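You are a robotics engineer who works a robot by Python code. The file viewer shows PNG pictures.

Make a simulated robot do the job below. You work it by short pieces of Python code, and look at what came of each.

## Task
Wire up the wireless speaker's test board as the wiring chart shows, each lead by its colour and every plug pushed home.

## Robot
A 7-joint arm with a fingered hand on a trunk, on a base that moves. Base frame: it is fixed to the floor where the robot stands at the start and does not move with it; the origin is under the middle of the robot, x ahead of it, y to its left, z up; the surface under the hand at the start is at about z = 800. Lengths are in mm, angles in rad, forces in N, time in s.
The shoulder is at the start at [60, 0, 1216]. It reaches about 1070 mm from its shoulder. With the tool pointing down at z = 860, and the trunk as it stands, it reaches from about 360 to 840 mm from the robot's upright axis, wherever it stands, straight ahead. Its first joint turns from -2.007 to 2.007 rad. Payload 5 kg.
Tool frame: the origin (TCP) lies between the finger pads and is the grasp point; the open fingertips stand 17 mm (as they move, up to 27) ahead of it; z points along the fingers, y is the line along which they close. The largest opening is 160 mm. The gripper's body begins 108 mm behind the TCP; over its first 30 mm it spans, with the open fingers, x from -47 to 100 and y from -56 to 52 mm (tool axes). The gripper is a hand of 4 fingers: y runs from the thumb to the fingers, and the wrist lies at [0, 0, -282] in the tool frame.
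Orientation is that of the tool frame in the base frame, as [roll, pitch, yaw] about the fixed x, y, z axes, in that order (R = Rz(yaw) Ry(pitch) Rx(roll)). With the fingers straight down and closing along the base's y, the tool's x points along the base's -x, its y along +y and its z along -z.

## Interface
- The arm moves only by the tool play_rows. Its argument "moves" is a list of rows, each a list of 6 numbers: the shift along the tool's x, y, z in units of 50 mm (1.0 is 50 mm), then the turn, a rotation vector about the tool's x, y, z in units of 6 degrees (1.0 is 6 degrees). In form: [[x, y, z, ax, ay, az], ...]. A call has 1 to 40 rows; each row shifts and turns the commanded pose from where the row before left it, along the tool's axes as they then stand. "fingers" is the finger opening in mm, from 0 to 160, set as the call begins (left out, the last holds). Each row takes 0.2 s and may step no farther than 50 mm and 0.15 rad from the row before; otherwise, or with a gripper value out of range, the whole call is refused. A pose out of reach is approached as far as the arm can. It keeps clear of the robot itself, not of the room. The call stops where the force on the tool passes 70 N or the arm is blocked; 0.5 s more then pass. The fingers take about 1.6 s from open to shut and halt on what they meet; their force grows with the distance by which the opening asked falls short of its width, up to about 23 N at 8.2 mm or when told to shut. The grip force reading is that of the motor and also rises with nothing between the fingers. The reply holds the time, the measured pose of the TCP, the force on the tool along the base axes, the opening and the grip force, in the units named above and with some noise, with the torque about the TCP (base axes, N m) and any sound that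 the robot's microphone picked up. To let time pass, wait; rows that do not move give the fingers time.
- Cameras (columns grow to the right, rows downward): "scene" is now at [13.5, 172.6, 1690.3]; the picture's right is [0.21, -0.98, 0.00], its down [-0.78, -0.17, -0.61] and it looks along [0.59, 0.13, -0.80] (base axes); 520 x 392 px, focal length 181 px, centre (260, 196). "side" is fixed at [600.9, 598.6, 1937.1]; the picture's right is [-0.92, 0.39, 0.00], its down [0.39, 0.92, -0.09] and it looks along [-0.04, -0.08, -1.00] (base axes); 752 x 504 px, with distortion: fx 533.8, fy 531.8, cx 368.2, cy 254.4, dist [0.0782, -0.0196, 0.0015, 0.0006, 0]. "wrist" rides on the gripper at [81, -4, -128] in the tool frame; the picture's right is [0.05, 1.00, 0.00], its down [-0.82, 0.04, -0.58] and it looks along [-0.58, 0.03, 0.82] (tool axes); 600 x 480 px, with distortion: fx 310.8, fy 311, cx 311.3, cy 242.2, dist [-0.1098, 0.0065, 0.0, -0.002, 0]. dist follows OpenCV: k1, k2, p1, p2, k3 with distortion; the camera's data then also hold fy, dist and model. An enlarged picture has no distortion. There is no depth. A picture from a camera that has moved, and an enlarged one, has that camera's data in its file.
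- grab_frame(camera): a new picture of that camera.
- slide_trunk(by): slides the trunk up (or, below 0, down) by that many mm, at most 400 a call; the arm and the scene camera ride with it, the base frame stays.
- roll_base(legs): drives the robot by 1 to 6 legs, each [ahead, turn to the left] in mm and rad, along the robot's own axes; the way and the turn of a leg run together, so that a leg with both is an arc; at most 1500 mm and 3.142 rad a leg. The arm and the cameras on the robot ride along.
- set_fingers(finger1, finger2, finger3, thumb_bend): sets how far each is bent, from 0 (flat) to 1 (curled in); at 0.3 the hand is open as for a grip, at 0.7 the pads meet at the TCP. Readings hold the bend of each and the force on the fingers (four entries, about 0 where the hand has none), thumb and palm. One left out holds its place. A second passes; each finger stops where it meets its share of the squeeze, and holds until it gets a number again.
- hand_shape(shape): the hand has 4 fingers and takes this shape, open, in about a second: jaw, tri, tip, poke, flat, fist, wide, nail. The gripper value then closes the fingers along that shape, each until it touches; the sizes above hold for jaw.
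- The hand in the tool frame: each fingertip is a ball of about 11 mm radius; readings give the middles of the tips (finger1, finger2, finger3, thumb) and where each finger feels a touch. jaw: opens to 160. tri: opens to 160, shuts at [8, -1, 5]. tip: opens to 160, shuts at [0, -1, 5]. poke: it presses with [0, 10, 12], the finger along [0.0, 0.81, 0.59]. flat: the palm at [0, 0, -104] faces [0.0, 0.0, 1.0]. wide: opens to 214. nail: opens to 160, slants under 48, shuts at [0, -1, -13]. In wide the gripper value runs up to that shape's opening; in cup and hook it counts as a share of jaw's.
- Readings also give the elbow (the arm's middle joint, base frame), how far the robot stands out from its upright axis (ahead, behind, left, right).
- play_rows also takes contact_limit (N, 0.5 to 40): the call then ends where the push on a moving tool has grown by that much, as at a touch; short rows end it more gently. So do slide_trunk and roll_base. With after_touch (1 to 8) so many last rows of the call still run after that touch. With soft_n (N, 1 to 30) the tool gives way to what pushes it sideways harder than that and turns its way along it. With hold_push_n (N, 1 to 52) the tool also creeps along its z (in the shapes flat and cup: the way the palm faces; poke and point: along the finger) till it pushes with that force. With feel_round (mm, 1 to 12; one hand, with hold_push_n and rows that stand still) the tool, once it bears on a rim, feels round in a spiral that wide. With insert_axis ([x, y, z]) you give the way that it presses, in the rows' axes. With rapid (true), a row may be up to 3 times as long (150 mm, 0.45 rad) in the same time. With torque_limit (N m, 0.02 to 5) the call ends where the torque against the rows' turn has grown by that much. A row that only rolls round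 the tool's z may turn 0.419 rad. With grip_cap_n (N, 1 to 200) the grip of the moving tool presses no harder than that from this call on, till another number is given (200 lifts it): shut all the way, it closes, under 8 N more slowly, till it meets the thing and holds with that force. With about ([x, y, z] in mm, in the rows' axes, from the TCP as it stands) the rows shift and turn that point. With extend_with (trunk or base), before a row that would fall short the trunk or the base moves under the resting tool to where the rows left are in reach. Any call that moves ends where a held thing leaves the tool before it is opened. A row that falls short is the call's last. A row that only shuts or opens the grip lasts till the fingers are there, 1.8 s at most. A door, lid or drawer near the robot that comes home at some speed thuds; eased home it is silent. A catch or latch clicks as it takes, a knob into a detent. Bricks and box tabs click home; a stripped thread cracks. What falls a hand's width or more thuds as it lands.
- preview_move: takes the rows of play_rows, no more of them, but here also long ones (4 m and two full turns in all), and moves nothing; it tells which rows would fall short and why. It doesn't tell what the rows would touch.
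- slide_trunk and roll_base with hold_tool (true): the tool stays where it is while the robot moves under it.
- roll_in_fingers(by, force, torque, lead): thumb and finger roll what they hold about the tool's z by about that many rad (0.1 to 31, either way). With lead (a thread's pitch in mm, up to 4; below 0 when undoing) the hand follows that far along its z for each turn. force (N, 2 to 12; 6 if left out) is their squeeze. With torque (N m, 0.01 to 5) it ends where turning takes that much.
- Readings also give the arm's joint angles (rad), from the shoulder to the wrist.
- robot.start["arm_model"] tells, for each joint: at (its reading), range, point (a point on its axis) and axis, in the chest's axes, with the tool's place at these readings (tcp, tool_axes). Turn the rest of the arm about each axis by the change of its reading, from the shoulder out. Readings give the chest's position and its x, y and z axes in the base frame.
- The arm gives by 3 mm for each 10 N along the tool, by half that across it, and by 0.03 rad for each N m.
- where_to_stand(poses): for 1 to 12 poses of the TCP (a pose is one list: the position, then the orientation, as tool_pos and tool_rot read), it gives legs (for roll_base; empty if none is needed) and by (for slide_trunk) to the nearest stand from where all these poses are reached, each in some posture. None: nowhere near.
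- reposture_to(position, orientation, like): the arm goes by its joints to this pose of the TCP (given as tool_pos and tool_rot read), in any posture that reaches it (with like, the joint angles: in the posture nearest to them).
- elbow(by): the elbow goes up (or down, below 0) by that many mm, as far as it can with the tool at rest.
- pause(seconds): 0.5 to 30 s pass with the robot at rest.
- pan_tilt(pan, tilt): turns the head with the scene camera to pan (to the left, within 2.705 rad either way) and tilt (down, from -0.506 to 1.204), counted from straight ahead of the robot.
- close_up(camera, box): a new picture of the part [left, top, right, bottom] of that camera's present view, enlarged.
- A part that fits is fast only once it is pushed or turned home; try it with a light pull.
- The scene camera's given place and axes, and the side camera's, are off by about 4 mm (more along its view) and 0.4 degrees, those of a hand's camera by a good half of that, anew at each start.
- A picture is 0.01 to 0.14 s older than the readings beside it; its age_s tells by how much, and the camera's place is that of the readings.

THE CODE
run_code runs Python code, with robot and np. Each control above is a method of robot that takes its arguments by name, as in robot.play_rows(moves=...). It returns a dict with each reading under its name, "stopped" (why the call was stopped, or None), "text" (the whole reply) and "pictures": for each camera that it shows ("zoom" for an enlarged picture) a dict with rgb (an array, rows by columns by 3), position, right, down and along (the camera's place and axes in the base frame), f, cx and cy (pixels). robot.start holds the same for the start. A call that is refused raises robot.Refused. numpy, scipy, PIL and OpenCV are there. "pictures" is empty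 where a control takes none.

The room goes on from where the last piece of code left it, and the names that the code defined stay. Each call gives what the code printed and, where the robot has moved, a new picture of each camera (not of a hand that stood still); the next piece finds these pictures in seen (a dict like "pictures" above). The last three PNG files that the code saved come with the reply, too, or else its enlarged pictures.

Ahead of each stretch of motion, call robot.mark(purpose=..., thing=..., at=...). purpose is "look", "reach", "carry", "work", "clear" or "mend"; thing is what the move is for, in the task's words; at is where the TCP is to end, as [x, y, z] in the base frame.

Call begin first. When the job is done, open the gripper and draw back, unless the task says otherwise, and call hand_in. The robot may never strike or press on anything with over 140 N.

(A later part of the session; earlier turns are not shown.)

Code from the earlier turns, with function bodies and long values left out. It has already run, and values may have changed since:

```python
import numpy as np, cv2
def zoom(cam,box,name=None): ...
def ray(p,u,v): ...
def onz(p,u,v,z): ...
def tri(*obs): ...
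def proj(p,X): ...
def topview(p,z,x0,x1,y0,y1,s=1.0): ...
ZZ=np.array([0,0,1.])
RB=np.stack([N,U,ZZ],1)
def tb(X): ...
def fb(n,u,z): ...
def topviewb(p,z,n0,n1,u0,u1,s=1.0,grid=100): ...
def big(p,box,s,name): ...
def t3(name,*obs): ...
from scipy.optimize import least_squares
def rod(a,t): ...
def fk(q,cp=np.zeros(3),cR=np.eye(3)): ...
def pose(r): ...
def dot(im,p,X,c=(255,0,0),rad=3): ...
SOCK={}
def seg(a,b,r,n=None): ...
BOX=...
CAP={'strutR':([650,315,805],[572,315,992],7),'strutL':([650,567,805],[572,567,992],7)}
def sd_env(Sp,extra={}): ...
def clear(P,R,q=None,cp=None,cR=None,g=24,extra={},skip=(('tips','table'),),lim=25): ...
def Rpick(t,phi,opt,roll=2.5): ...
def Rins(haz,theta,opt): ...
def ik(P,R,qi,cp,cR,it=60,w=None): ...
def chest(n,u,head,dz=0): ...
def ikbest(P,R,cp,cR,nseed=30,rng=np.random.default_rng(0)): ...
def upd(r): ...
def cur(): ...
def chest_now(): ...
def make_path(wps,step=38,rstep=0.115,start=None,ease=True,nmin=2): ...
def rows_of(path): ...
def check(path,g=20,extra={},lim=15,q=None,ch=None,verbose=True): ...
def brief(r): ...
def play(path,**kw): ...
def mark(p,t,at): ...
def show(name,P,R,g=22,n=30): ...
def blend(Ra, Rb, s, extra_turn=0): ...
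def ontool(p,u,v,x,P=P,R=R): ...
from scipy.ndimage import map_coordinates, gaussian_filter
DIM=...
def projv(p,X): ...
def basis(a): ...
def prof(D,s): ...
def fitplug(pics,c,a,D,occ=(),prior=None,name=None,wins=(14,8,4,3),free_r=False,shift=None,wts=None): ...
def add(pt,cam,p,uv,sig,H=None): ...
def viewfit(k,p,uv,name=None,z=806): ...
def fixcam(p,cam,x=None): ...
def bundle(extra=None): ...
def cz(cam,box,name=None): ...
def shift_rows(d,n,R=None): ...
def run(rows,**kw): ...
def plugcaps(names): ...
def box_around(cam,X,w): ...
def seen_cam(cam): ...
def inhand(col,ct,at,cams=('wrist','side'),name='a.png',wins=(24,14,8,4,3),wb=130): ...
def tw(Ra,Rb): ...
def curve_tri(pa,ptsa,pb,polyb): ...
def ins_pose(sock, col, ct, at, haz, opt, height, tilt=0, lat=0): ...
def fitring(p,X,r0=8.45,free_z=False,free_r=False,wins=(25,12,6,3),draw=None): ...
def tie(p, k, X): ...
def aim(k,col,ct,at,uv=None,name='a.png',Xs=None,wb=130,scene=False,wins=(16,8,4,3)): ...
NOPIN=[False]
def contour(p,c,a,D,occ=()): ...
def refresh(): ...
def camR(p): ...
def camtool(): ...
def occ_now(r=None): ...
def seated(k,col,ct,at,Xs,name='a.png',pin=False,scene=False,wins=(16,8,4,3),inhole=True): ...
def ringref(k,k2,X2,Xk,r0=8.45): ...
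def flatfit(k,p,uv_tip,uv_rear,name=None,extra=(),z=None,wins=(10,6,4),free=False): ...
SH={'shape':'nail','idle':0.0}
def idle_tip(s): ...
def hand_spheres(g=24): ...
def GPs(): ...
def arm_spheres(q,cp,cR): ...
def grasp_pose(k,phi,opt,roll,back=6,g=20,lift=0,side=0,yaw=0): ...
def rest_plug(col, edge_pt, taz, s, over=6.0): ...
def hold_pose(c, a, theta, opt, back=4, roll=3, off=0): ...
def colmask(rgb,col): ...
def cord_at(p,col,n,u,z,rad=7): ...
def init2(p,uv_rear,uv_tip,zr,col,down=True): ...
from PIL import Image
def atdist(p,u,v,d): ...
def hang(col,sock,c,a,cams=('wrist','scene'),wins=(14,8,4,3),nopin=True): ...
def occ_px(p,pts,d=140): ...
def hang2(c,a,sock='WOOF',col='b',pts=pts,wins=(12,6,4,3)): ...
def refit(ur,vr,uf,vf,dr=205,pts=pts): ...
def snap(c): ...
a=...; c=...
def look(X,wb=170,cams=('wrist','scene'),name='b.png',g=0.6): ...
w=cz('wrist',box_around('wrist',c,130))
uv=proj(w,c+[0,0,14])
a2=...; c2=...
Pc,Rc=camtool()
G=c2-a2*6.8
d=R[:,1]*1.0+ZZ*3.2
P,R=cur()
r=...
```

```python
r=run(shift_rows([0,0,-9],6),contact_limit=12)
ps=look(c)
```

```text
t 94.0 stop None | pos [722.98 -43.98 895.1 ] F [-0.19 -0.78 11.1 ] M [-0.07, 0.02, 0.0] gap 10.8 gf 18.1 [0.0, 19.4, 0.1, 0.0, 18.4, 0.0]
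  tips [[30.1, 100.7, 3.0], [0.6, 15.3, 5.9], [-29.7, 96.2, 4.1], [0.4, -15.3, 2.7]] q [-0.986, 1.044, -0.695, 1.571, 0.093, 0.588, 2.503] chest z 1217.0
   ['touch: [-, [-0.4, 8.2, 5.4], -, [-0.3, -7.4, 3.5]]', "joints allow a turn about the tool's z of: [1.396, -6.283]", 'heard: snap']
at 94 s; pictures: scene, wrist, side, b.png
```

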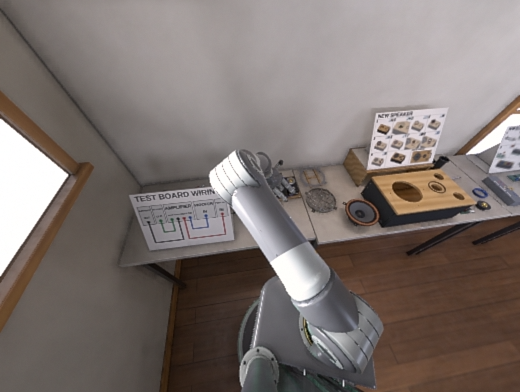

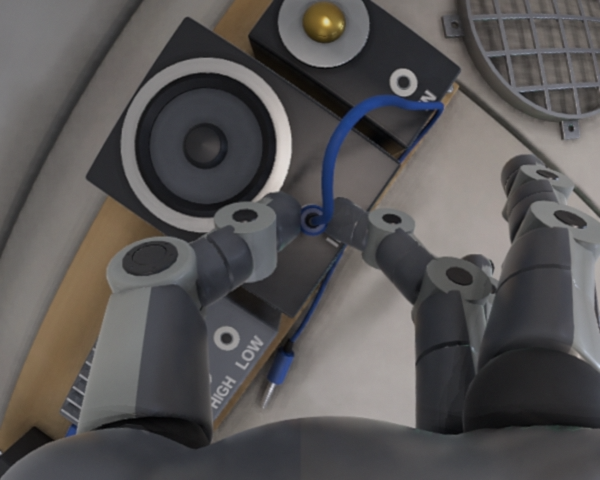

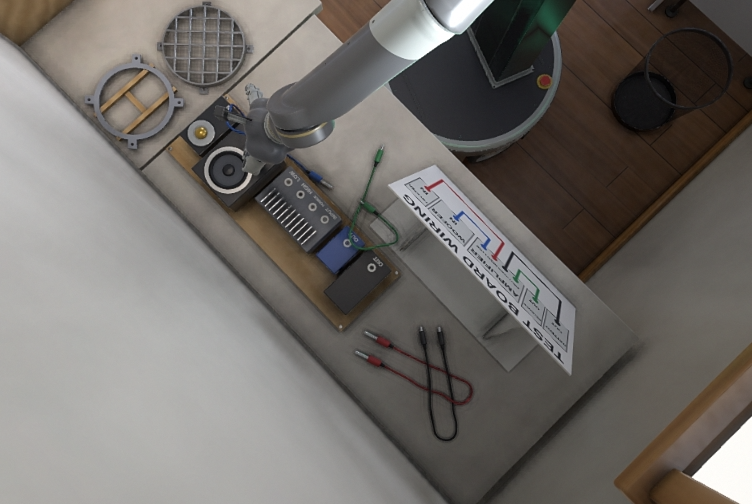

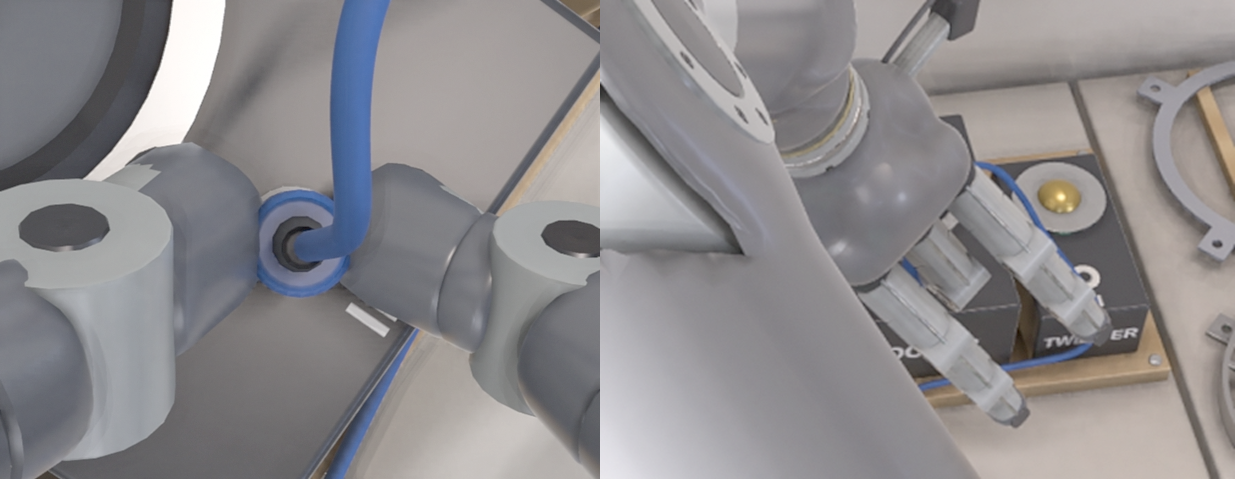

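```python
P,R=cur();mark('work','light pull on the blue plug in WOOFER IN',P+[0,0,2])
r=run(shift_rows([0,0,7.5],3)+[[0]*6]*2)
```

```text
t 95.6 stop None | pos [722.84 -44.35 896.3 ] F [-0.27  2.98  0.  ] M [-0.02, 0.04, 0.0] gap 10.5 gf 17.7 [0.0, 16.7, 0.0, 0.0, 17.9, 0.0]
  tips [[30.1, 100.7, 3.0], [0.6, 15.3, 5.9], [-29.7, 96.2, 4.1], [0.1, -17.6, 3.3]] q [-0.984, 1.038, -0.695, 1.573, 0.091, 0.593, 2.498] chest z 1216.0
   ['mean force: [-0.29, 1.3, -0.03]', 'touch: [-, [0.0, 6.8, 6.1], -, [-0.4, -6.7, 3.1]]', "joints allow a turn about the tool's z of: [1.396, -6.283]"]
at 96 s; pictures: scene, wrist, side
```

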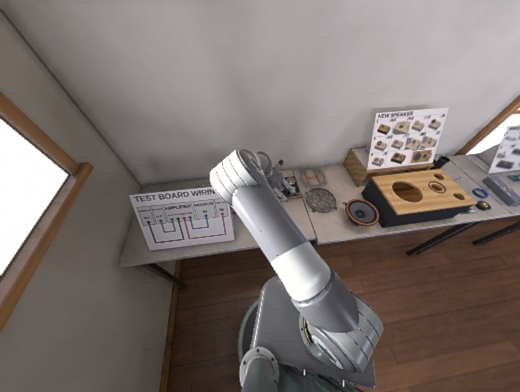

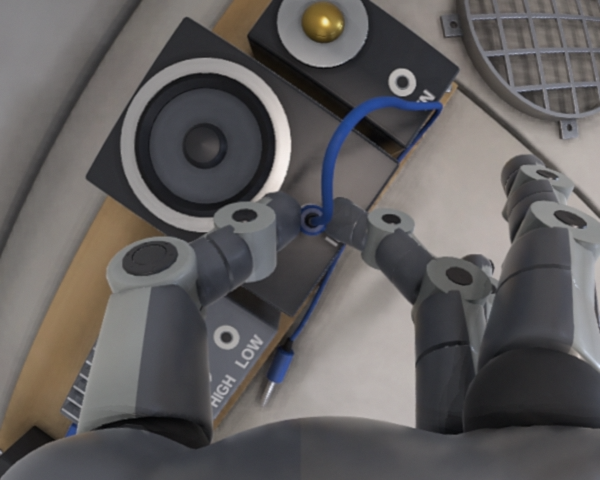

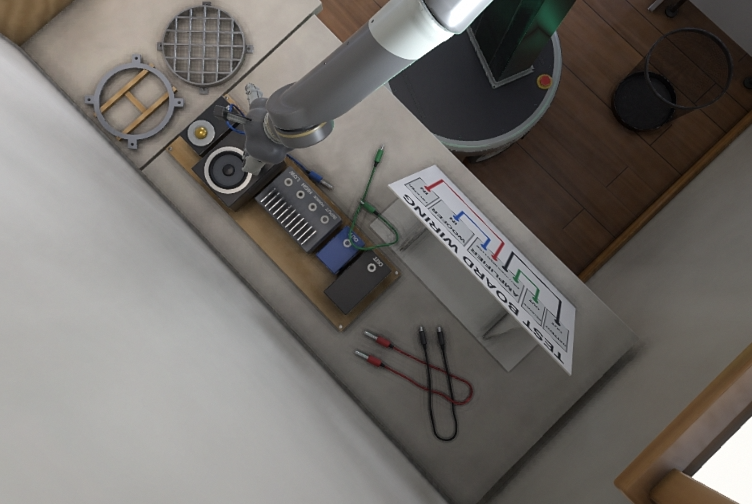

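```python
r=run(shift_rows([0,0,2.0],1)+[[0]*6]*3)
p=cz('side',box_around('side',fb(660,30,805),200),'p.png')
```

```text
t 96.5 stop None | pos [722.42 -44.62 896.8 ] F [ 0.62  3.08 -0.7 ] M [-0.05, 0.01, 0.01] gap 9.5 gf 18.2 [0.1, 15.6, 0.0, 0.1, 17.8, 0.0]
  tips [[30.1, 100.7, 3.0], [-0.1, 14.2, 5.4], [-29.7, 96.2, 4.1], [-0.6, -17.1, 3.4]] q [-0.984, 1.035, -0.695, 1.576, 0.093, 0.592, 2.498] chest z 1216.0
   ['mean force: [0.35, 2.68, -0.28]', 'touch: [-, [0.1, 6.9, 5.6], -, [0.3, -7.0, 4.0]]', "joints allow a turn about the tool's z of: [1.396, -6.283]"]
at 97 s; pictures: scene, wrist, side, p.png
```

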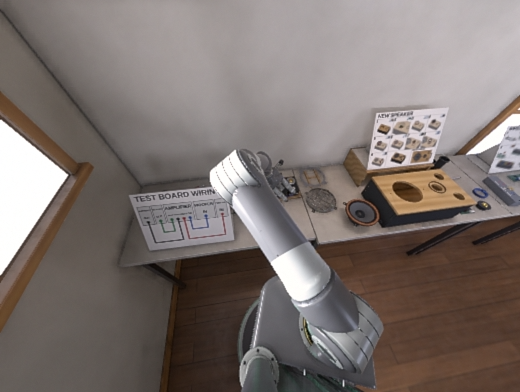

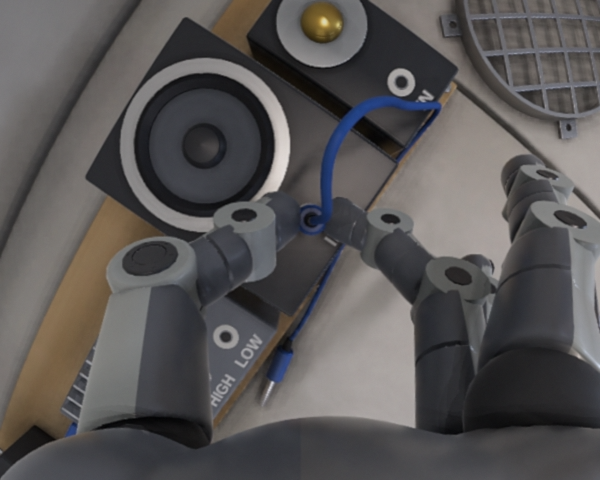

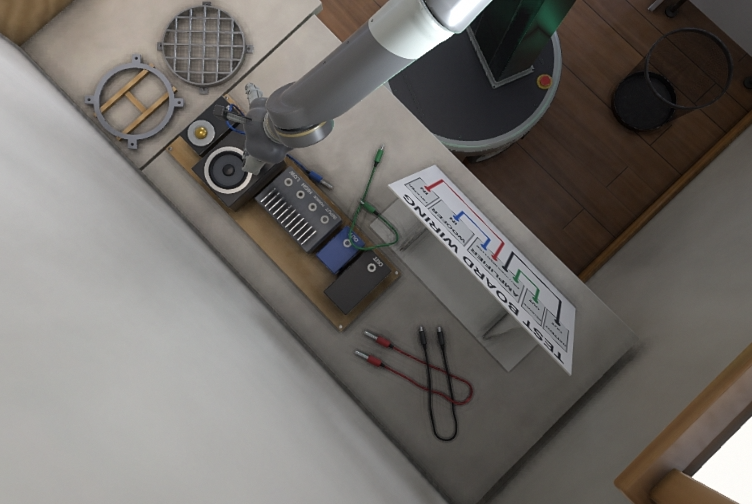

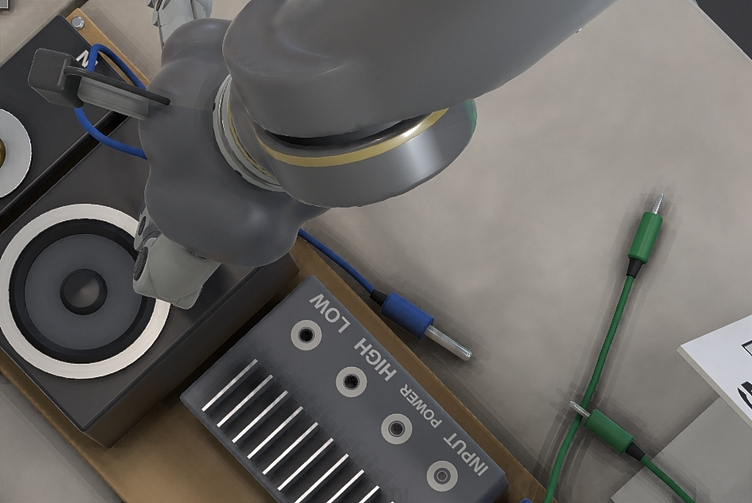

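```python
r=run(shift_rows(fb(0,0.6,2.5),2)+[[0]*6]*3,contact_limit=2.5)
```

```text
t 97.5 stop stopped in row 2: the force on the tool changed by as much as was asked; the commanded pose now lies on the row's line, as far along as the tool got | pos [722.61 -44.69 896.7 ] F [-0.26  2.45 -0.3 ] M [-0.01, 0.04, 0.02] gap 9.8 gf 18.0 [0.1, 16.1, 0.0, 0.0, 17.3, 0.1]
  tips [[30.1, 100.7, 3.0], [-0.1, 14.2, 5.4], [-29.7, 96.2, 4.1], [-0.6, -17.1, 3.4]] q [-0.984, 1.037, -0.695, 1.574, 0.093, 0.592, 2.496] chest z 1216.1
   ['touch: [-, [-0.4, 7.5, 5.5], -, [0.6, -7.0, 3.9]]', "joints allow a turn about the tool's z of: [1.396, -6.283]", "stopped in row 2: the force on the tool changed by as much as was asked; the commanded pose now lies on the row's line, as far along as the tool got"]
at 98 s; pictures: scene, wrist, side
```

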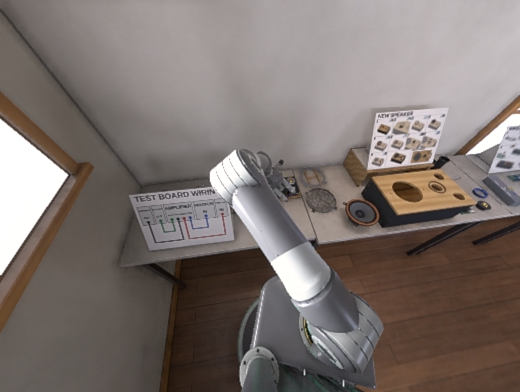

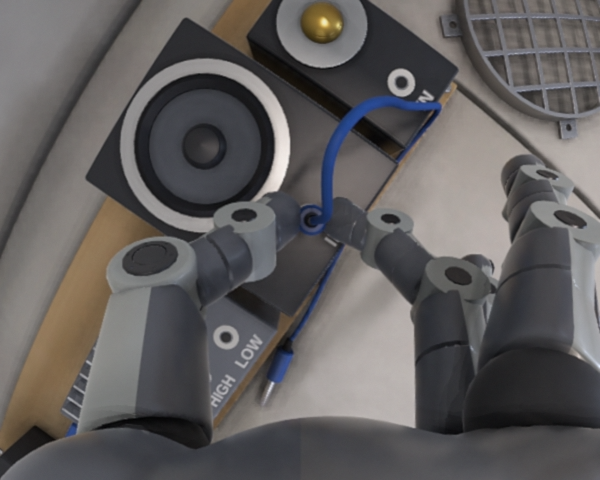

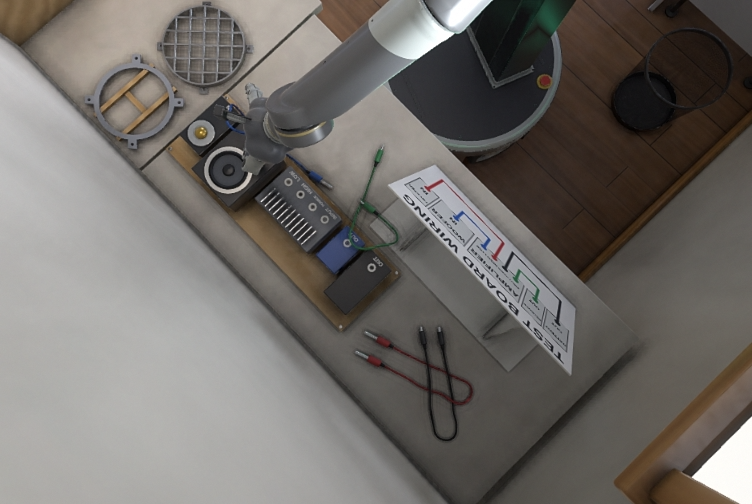

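```python
w=cz('wrist',[250,70,480,254]);p=cz('side',box_around('side',fb(700,-70,860),130));s=cz('scene',box_around('scene',fb(700,-70,860),62))
def g6(p,k=1,g=0.6): return cv2.resize((255*(p['rgb']/255.)**g).astype(np.uint8),None,fx=k,fy=k,interpolation=cv2.INTER_CUBIC)
w2=cz('wrist',[220,200,480,408])
Image.fromarray(np.hstack([g6(w),g6(w2)])).save('w.png');Image.fromarray(g6(p)).save('p.png');Image.fromarray(g6(s,2)).save('s.png')
print(BOX); print(CAP)
```

```text
{'table': ([np.float64(426.0), np.float64(-1504.6), np.float64(760.0)], [np.float64(934.0), np.float64(780.4), 798.6]), 'board': ([np.float64(684.0), np.float64(-189.6), np.float64(802.0)], [np.float64(860.0), np.float64(347.4), 811]), 'bat': ([699, 265.5, 811], [828, 330.5, 863.2]), 'rec': ([699, 200, 811], [787, 254, 844.5]), 'amp': ([699, 30, 811], [797, 184.5, 855]), 'fins': ([753, 44, 854], [794, 165.5, 864.3]), 'woof': ([np.float64(698.0), np.float64(-98.6), np.float64(812.0)], [np.float64(846.0), np.float64(11.4), np.float64(869.5)]), 'tweet': ([np.float64(698.0), np.float64(-172.6), np.float64(812.0)], [np.float64(817.0), np.float64(-110.6), np.float64(858.0)]), 'wall': ([942, -2000, 0], [1100, 2000, 2500]), 'wallL': ([-2000, 830, 0], [1100, 1000, 2500]), 'cbase': ([np.float64(472.0), np.float64(227.4), np.float64(802.0)], [np.float64(666.0), np.float64(645.4), 803]), 'grille': ([np.float64(534.0), np.float64(-604.6), np.float64(802.0)], [np.float64(934.0), np.float64(-209.6), np.float64(830.0)]), 'cone': ([np.float64(739.0), np.float64(-92.6), np.float64(869.0)], [np.float64(839.0), np.float64(5.4), np.float64(875.0)]), 'dome': ([np.float64(754.0), np.float64(-169.6), np.float64(858.0)], [np.float64(810.0), np.float64(-114.6), np.float64(868.0)])}
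{'sR0': ([np.float64(654.0), 310.4, 803], [576, 310.4, 990], 4), 'sL0': ([np.float64(654.0), 562.4, 803], [576, 562.4, 990], 4), 'sR1': ([np.float64(609.0), 310.4, 803], [576, 310.4, 990], 4), 'sL1': ([np.float64(609.0), 562.4, 803], [576, 562.4, 990], 4), 'sR2': ([np.float64(564.0), 310.4, 803], [576, 310.4, 990], 4), 'sL2': ([np.float64(564.0), 562.4, 803], [576, 562.4, 990], 4), 'sR3': ([np.float64(519.0), 310.4, 803], [576, 310.4, 990], 4), 'sL3': ([np.float64(519.0), 562.4, 803], [576, 562.4, 990], 4), 'sR4': ([np.float64(474.0), 310.4, 803], [576, 310.4, 990], 4), 'sL4': ([np.float64(474.0), 562.4, 803], [576, 562.4, 990], 4)}
at 98 s; pictures: w.png, p.png, s.png
```

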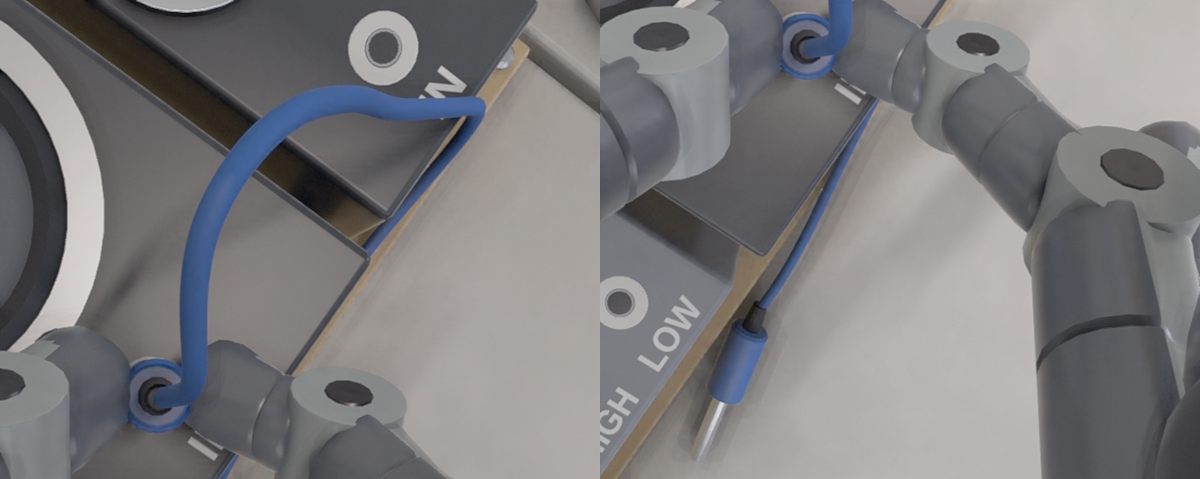

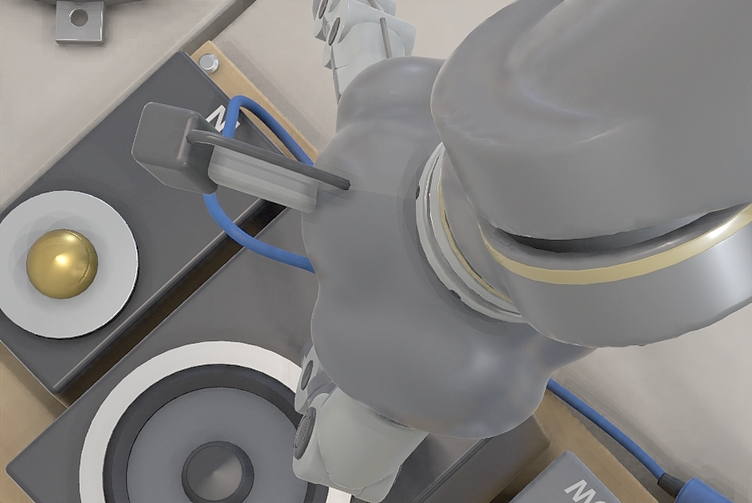

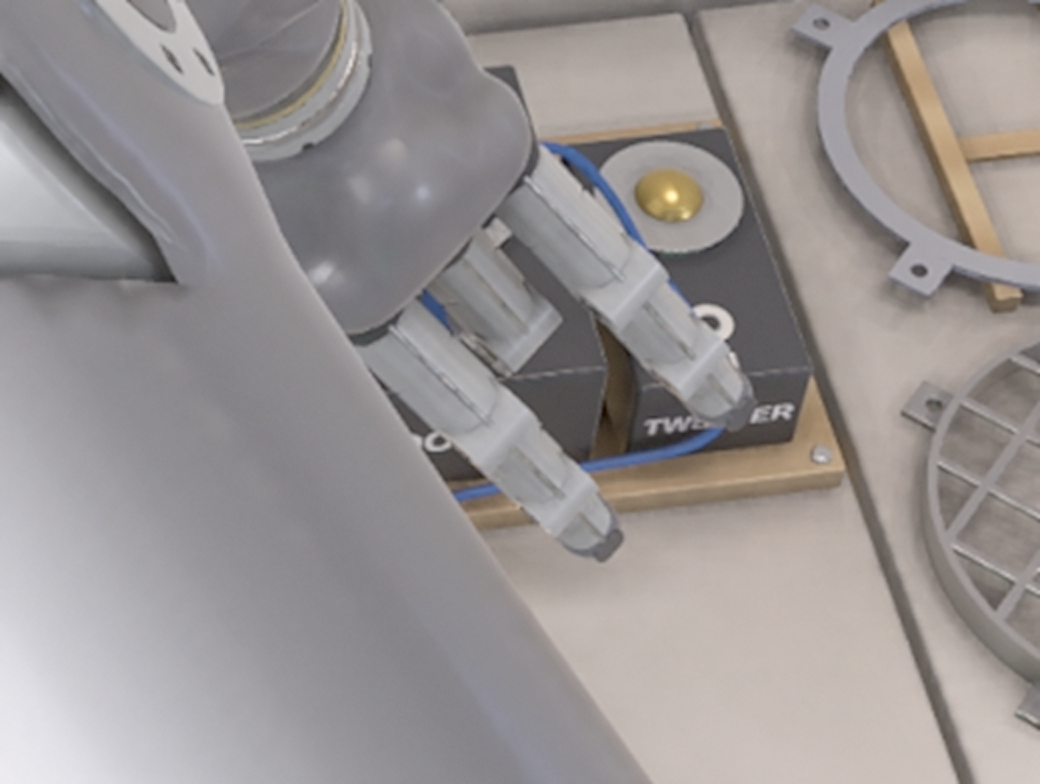

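```python
from scipy.ndimage import distance_transform_edt as edt
def cord3d(w,uvs,others,col='b'):
    m=colmask(w['rgb'],col);dt=edt(m);out=[]
    ods=[gaussian_filter(edt(colmask(o['rgb'],col)),0.7) for o in others]
    for u,v in uvs:
        sub=dt[v-5:v+6,u-5:u+6];i,j=np.unravel_index(sub.argmax(),sub.shape);u2,v2=u-5+j,v-5+i;rad=sub.max()-0.3
        o,d=ray(w,u2,v2);dz=w['f']*2/rad;dd=dz/(d@w['along'])
        ds=np.linspace(dd*0.8,dd*1.25,200);X=o+ds[:,None]*d;row=[tb(o+dd*d).round(0)]
        for op,od in zip(others,ods):
            uv=projv(op,X);val=map_coordinates(od,uv.T[::-1],order=1);k=val.argmax();row.append((tb(X[k]).round(1).tolist(),round(val[k],1)) if val[k]>1 else None)
        print((u,v),*row)
cord3d(w,[(192,380),(194,300),(205,230),(235,170),(280,125),(330,100),(380,103),(430,110),(472,106),(462,135),(420,190),(378,242)],[p,s])
cord3d(w2,[(252,145),(225,195),(190,260),(168,295)],[p,s])
NOPIN[0]=False
p2=cz('side',box_around('side',fb(670,70,805),120))
flatfit('b1',w2,(97,462),(152,328),name='a.png',extra=[p2],free=True,wins=(16,10,6,4))
```

```text
(192, 380) [725. -53. 944.] ([724.4, -52.6, 939.7], np.float64(4.1)) None
(194, 300) [731. -62. 936.] ([731.0, -61.3, 944.9], np.float64(6.2)) None
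(205, 230) [735. -69. 946.] ([734.6, -68.5, 951.1], np.float64(7.0)) None
(235, 170) [736. -77. 950.] ([735.4, -75.7, 955.2], np.float64(6.5)) ([735.6, -77.7, 947.7], np.float64(1.4))
(280, 125) [734. -86. 946.] ([734.2, -81.8, 957.5], np.float64(6.2)) ([734.4, -87.3, 941.6], np.float64(4.1))
(330, 100) [731. -93. 943.] None ([730.3, -98.0, 929.7], np.float64(2.6))
(380, 103) [ 725. -100.  932.] None ([723.2, -108.8, 912.9], np.float64(2.5))
(430, 110) [ 715. -115.  910.] ([710.2, -130.7, 876.0], np.float64(2.6)) None
(472, 106) [ 708. -123.  904.] ([703.0, -135.9, 877.1], np.float64(6.7)) None
(462, 135) [ 687. -166.  805.] ([694.3, -147.1, 843.9], np.float64(4.3)) None
(420, 190) [ 680. -162.  759.] ([690.6, -139.6, 817.0], np.float64(2.0)) None
(378, 242) [ 689. -124.  797.] None ([693.7, -116.7, 822.4], np.float64(2.9))
(252, 145) [678. -15. 769.] ([680.0, -16.4, 780.0], np.float64(1.8)) None
(225, 195) [675.   4. 771.] ([681.4, -2.0, 800.1], np.float64(4.7)) None
(190, 260) [676.  28. 795.] ([663.9, 44.6, 741.7], np.float64(6.6)) None
(168, 295) [675.  48. 797.] ([670.0, 56.6, 774.6], np.float64(16.3)) None
fit c [672.42  72.47 804.06] a [-0.203, 0.978, 0.044] r 7.43 n 166 med res 0.26 shift [[-2.7360103787760455e-05, 6.208736862213137e-05], [-4.417857369196182, -3.2342971119725727]]
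b1 az 102
at 98 s; pictures: a.png
```

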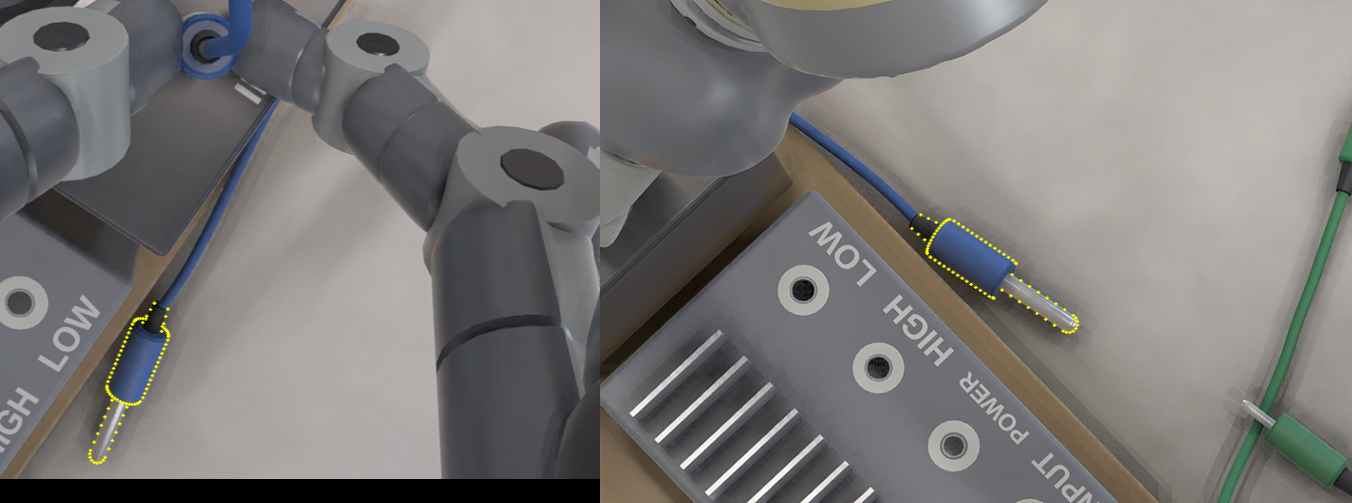

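```python
w_low=w
P,R=cur()
def Rup(yaz,roll=3,lean=0):
    # upright hand, fingers toward yaz; lean>0 tips the hand toward its +x (camera) side
    t=fb(np.cos(np.radians(yaz+90)),np.sin(np.radians(yaz+90)),0);return Rpick(t,-lean,'P',roll)
R1=Rup(194,0);P1=fb(735,-76,982)
path=make_path([(P+[0,0,30],R),(P1,R1)],step=22)
q=check(path,g=40)
print(robot.preview_move(moves=rows_of(path))['text'][:300])
```

```text
rows 9 q end [-0.58  0.94 -0.53  1.24  0.12  1.28  2.19] 
 near: [(0.8, 0, ('tips', 'cone')), (6.0, 0, ('tips', 'woof')), (10.5, 0, ('dist', 'cone')), (15.0, 0, ('dist', 'woof'))]
every row is in reach
fingertips at the last pose, as now bent (base frame): [[648.0, 106.0, 980.0], [702.0, 179.0, 977.0], [617.0, 157.0, 979.0], [727.0, 197.0, 979.0]]
at 98 s; pictures: scene, wrist, side
```

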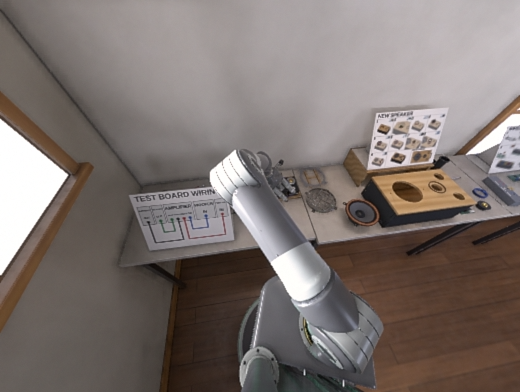

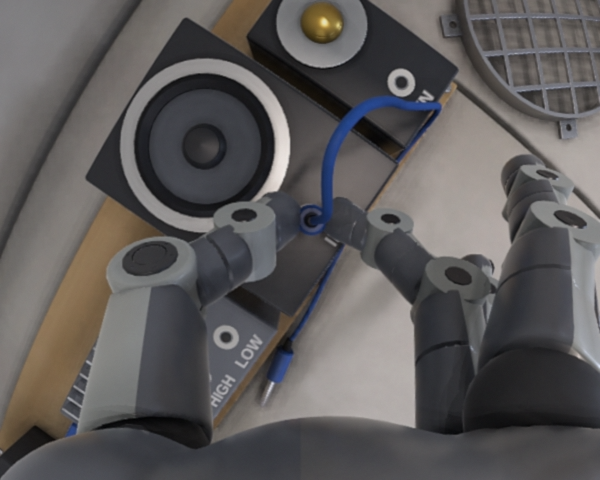

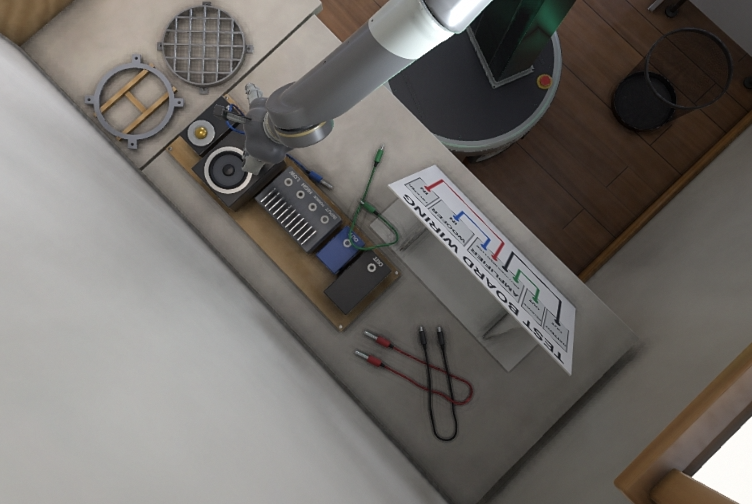

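```python
mark('clear','blue plug in WOOFER IN',P1)
r=run([[0]*6],fingers=27,grip_cap_n=200)
assert r['finger_gap']>20
path=make_path([(P+[0,0,30],R),(P1,R1)],step=22)
r=play(path,fingers=36)
assert not r['stopped']
mark('reach','blue lead',fb(735,-76,950))
r=upd(robot.hand_shape(shape='nail'));SH['shape']='nail';brief(r)
w=cz('wrist',box_around('wrist',fb(730,-80,930),300));p=cz('side',box_around('side',fb(700,-70,900),130));s=cz('scene',box_around('scene',fb(720,-70,900),62))
Image.fromarray(g6(w)).save('w.png');Image.fromarray(g6(p)).save('p.png');Image.fromarray(g6(s,2)).save('s.png')
```

```text
t 99.2 stop None | pos [722.31 -45.76 897.1 ] F [-0.12 -0.6  -0.5 ] M [0.01, -0.02, 0.01] gap 27.3 gf 0.1 [0.0, 0.0, 0.0, 0.0, 0.0, 0.0]
  tips [[29.8, 124.1, -14.7], [0.3, 24.0, 5.8], [-30.8, 124.0, -13.7], [0.0, -27.5, 3.5]] q [-0.984, 1.035, -0.695, 1.576, 0.093, 0.59, 2.496] chest z 1216.1
   ['mean force: [-0.39, 0.7, -1.28]', "joints allow a turn about the tool's z of: [1.396, -6.283]"]
t 101.6 stop None | pos [733.82 -75.4  983.  ] F [0.15 0.69 0.  ] M [-0.01, -0.01, -0.01] gap 35.6 gf 0.1 [0.0, 0.1, 0.1, 0.0, 0.0, 0.1]
  tips [[30.3, 123.5, -13.0], [0.3, 29.1, 5.7], [-29.1, 121.9, -12.9], [0.3, -29.9, 4.4]] q [-0.59, 0.939, -0.543, 1.244, 0.131, 1.274, 2.19] chest z 1216.1
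   ["joints allow a turn about the tool's z of: [1.745, -5.76]"]
  err [-1.18  0.6   1.  ] [-0.31 -0.17  0.1 ]
t 102.5 stop None | pos [734.06 -75.6  982.6 ] F [-0.74  0.6  -0.1 ] M [0.02, 0.0, 0.03] gap 159.4 gf 0.1 [0.1, 0.0, 0.0, 0.1, 0.1, 0.1]
  tips [[30.3, 123.5, -13.0], [-0.2, 89.3, 7.1], [-29.1, 121.9, -12.9], [0.9, -86.7, 7.3]] q [-0.59, 0.941, -0.543, 1.243, 0.133, 1.274, 2.19] chest z 1216.1
at 102 s; pictures: scene, wrist, side, w.png, p.png, s.png
```

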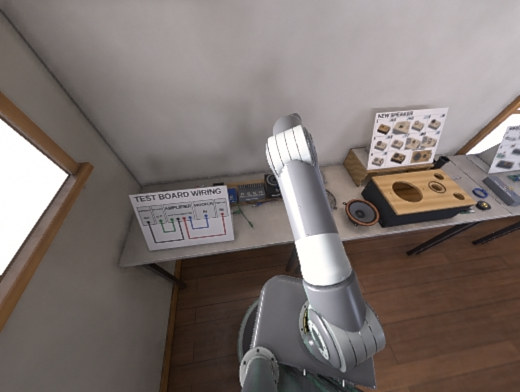

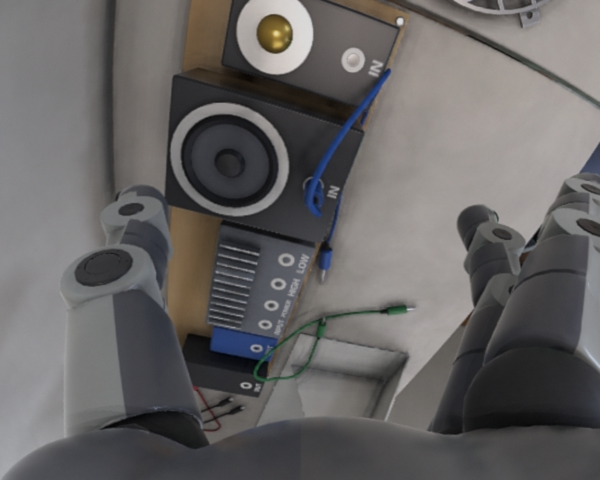

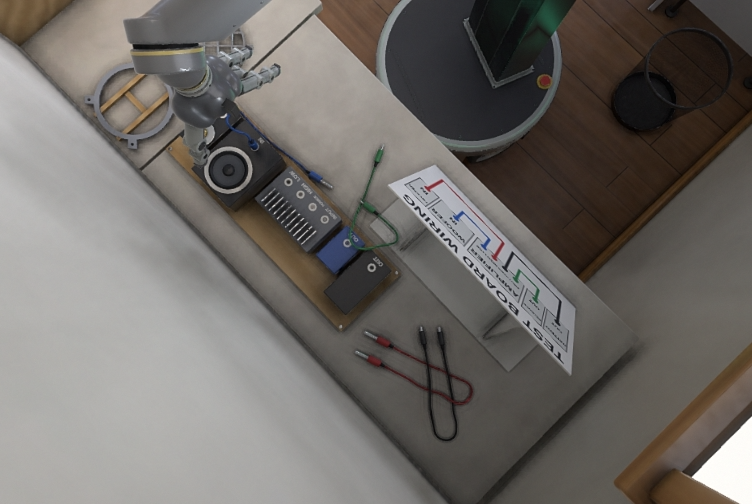

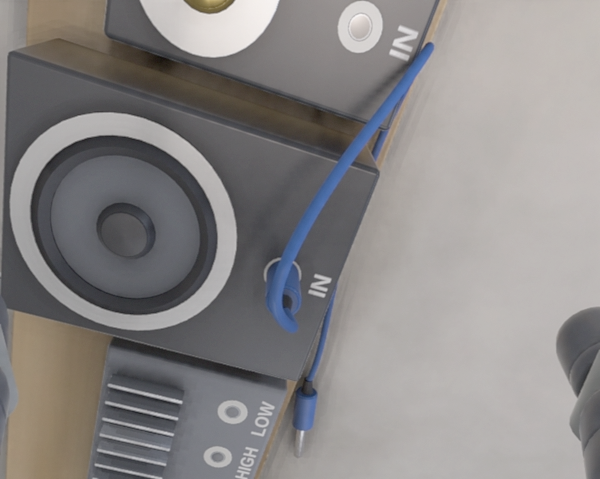

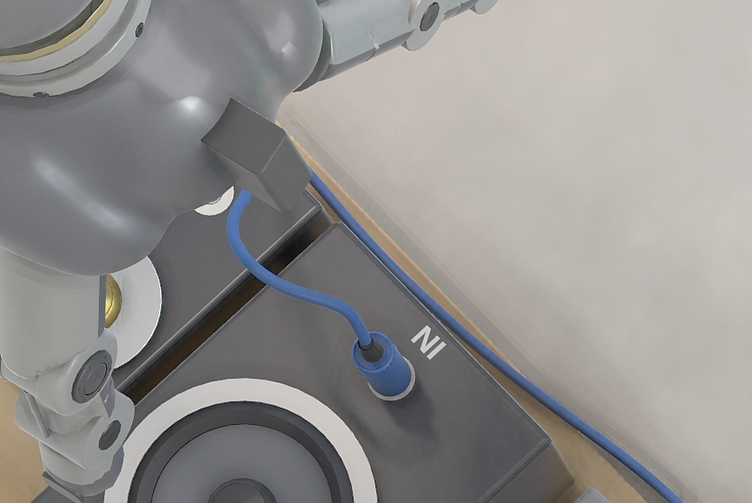

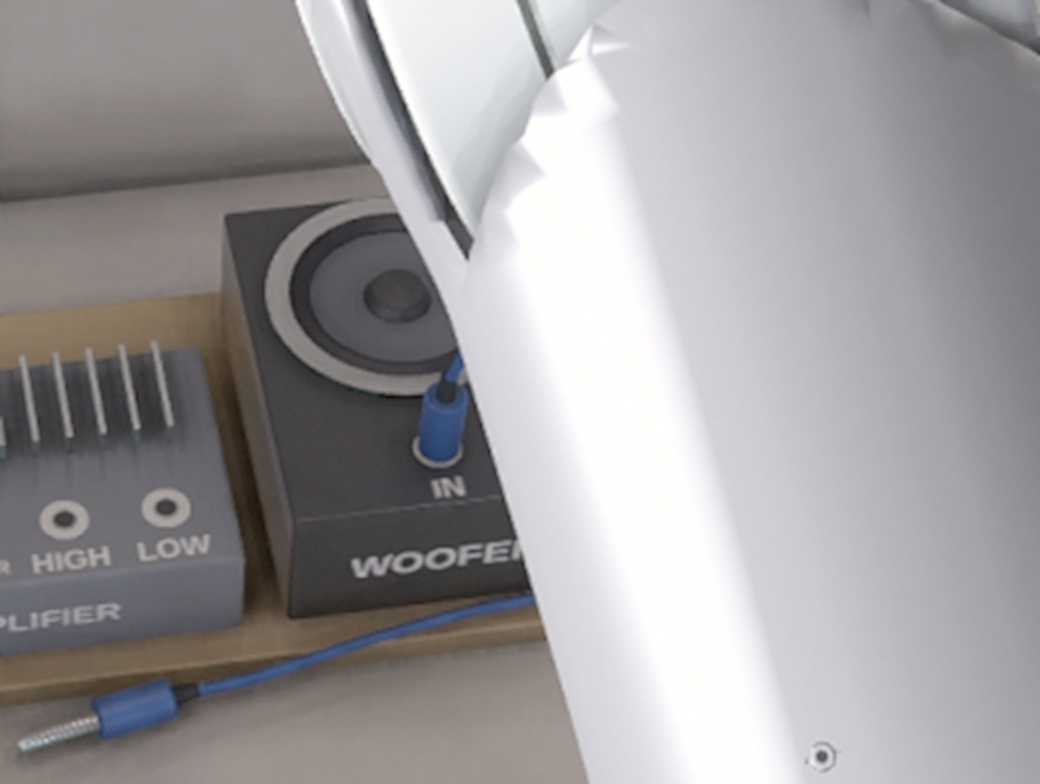

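```python
from scipy.interpolate import CubicSpline
def cord_edges(p,X,T,r=2.0,win=6):
    lab=gaussian_filter(cv2.cvtColor(p['rgb'].astype(np.float32)/255,cv2.COLOR_RGB2LAB)*np.array([1,1.5,1.5]),(0.9,0.9,0));out=[]
    for i,(x,t) in enumerate(zip(X,T)):
        v=x-p['position'];v/=np.linalg.norm(v);b=np.cross(v,t);sb=np.linalg.norm(b)
        if sb<0.35: continue
        b/=sb
        for sg in (1,-1):
            uv,uv2=projv(p,[x+sg*r*b,x+sg*(r+0.1)*b]);nn=(uv2-uv)/np.linalg.norm(uv2-uv);ks=np.arange(-win-1,win+1.01,0.25)
            if not(8<uv[0]<lab.shape[1]-8 and 8<uv[1]<lab.shape[0]-8): continue
            pr=np.stack([map_coordinates(lab[...,ch],(uv+np.outer(ks,nn)).T[::-1],order=1,mode='nearest') for ch in range(3)],1)
            chrom=np.hypot(pr[:,1],pr[:,2]);g=(chrom[:-8]-chrom[8:]) if p.get('dark') is None else pr[8:,0]-pr[:-8,0];k=g.argmax()
            if g[k]>(8 if p.get('dark') is None else 3): out.append((i,sg*b,uv+ks[4:-4][k]*nn,nn))
    return out
def fitcord(pics,K,wins=(16,8,4,3),name='a.png',n=60,shift=None,smooth=0.15,r=2.0):
    K=np.array(K,float);s=np.r_[0,np.cumsum(np.linalg.norm(np.diff(K,axis=0),axis=1))];ss=np.linspace(0,s[-1],n);K0=K.copy()
    B=CubicSpline(s,np.eye(len(s)),bc_type='natural');Bv,Bd=B(ss),B(ss,1)
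    for win in wins:
        X=Bv@K;T=Bd@K;T/=np.linalg.norm(T,axis=1)[:,None];obs=[cord_edges(p,X,T,r,win) for p in pics]
        Tk=B(s,1)@K;Tk/=np.linalg.norm(Tk,axis=1)[:,None];Kc=K.copy()
        def res(x):
            Kx=x.reshape(-1,3);X=Bv@Kx;o=[]
            for p,ob in zip(pics,obs):
                if not ob: continue
                I=[e[0] for e in ob];e=((projv(p,X[I]+r*np.array([e[1] for e in ob]))-np.array([e[2] for e in ob]))*np.array([e[3] for e in ob])).sum(1);o.append(np.sign(e)*np.sqrt(np.log1p(e**2)))
            return np.r_[np.concatenate(o),((Kx-Kc)*Tk).sum(1),0.03*(Kx-K0).ravel(),smooth*np.diff(Kx-K0,2,axis=0).ravel()]
        K=least_squares(res,K.ravel()).x.reshape(-1,3)
    X=Bv@K;T=Bd@K;T/=np.linalg.norm(T,axis=1)[:,None];ims=[]
    for p in pics:
        im=g6(p).copy()
        for uv in projv(p,X): cv2.circle(im,(int(uv[0]*16),int(uv[1]*16)),20,(255,255,0),-1,cv2.LINE_AA,4)
        ims.append(im)
    hh=max(i.shape[0] for i in ims);Image.fromarray(np.hstack([np.pad(i,((0,hh-i.shape[0]),(0,0),(0,0))) for i in ims])).save(name)
    return X,T,K
w=cz('wrist',box_around('wrist',fb(730,-80,935),170));p=cz('side',box_around('side',fb(728,-75,925),110))
Xw,_,nw,_=fitring(w,SOCK['WOOF']);Xp,_,npp,_=fitring(p,SOCK['WOOF']);print(tb(Xw),nw,tb(Xp),npp)
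K=[fb(*k) for k in [(723,-48,922),(724,-54,938),(733,-66,949),(735,-80,949),(731,-94,938),(724,-108,918),(714,-122,896)]]
X,T,K=fitcord([w,p],K)
print(np.round(K@RB,1));i=X[:,2].argmax();print('top',tb(X[i]),tb(T[i]))
```

```text
[723.49 -44.22 869.8 ] 33 [724.51 -44.46 869.8 ] 40
[[ 722.   -48.4  920.1]
 [ 724.6  -53.9  932.9]
 [ 734.4  -68.2  945.2]
 [ 735.4  -80.4  950.2]
 [ 731.5  -91.6  937.9]
 [ 723.1 -107.1  916.7]
 [ 713.8 -118.   893.1]]
top [735.4  -80.07 950.29] [-0.14 -0.99 -0.09]
at 102 s; pictures: a.png
```

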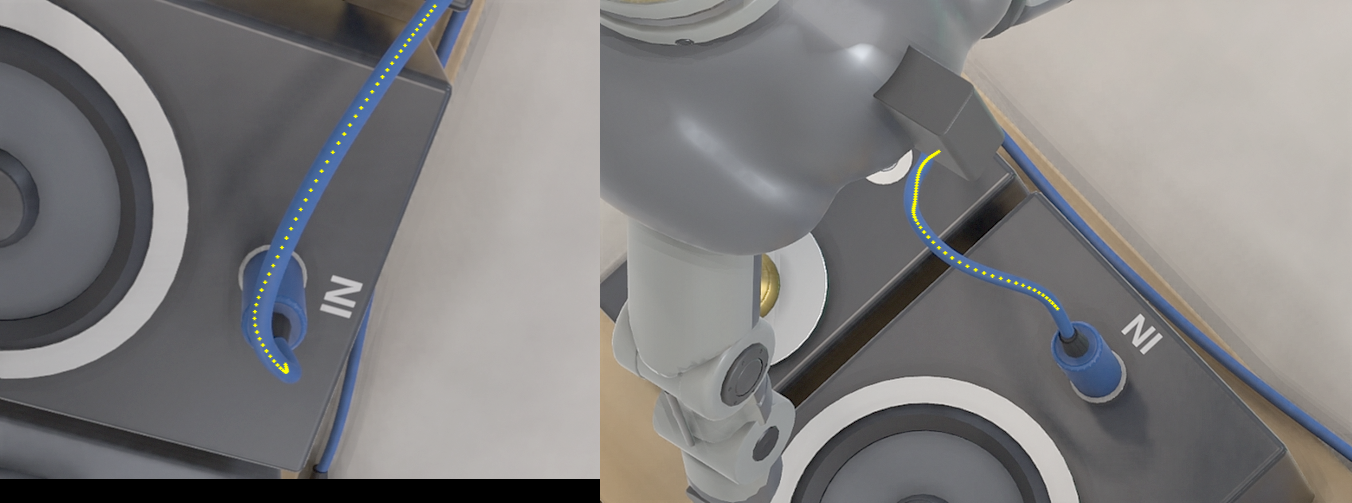

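```python
def shifted(p,d):
    q=dict(p);q['position']=np.array(p['position'])+d;return q
w_=shifted(w,Xp-Xw)
K=[fb(*k) for k in [(723.3,-46,912),(722.5,-48.4,922),(724.6,-53.9,934),(730,-61,943),(734.6,-70,948),(735.6,-80,948.5),(733,-90,941),(728,-100,928),(722,-109,914),(714,-119,896)]]
X,T,K=fitcord([w_,p],K,wins=(10,6,4,3,3),smooth=0.5,n=90)
print(np.round(K@RB,1));i=X[:,2].argmax();print('top',tb(X[i]),tb(T[i]))
X2,T2,K2=fitcord([w_,shifted(p,0),w_low],K,wins=(8,6,4,3),smooth=0.5,n=90,name='b.png')
print(np.round(K2@RB,1));i=X2[:,2].argmax();print('top',tb(X2[i]),tb(T2[i]))
```

```text
[[ 722.4  -49.9  911.4]
 [ 722.1  -51.2  921.4]
 [ 724.9  -54.5  932.5]
 [ 730.5  -61.   941.1]
 [ 734.8  -70.   945.9]
 [ 735.5  -79.7  946.4]
 [ 733.2  -90.1  939.8]
 [ 728.5 -100.   927.4]
 [ 722.8 -109.1  913.6]
 [ 715.2 -118.8  895.5]]
top [735.6  -76.53 946.78] [ 0.02 -1.   -0.03]
[[ 722.2  -51.3  911.5]
 [ 722.1  -51.2  921.2]
 [ 724.2  -53.8  931.2]
 [ 729.7  -59.9  940.2]
 [ 734.7  -69.4  945.8]
 [ 735.5  -80.1  946.3]
 [ 732.8  -91.3  939. ]
 [ 728.1 -100.8  926.7]
 [ 722.6 -109.5  913.3]
 [ 715.2 -118.6  895.3]]
top [735.61 -76.08 946.77] [ 0.03 -1.   -0.01]
at 102 s; pictures: a.png, b.png
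```

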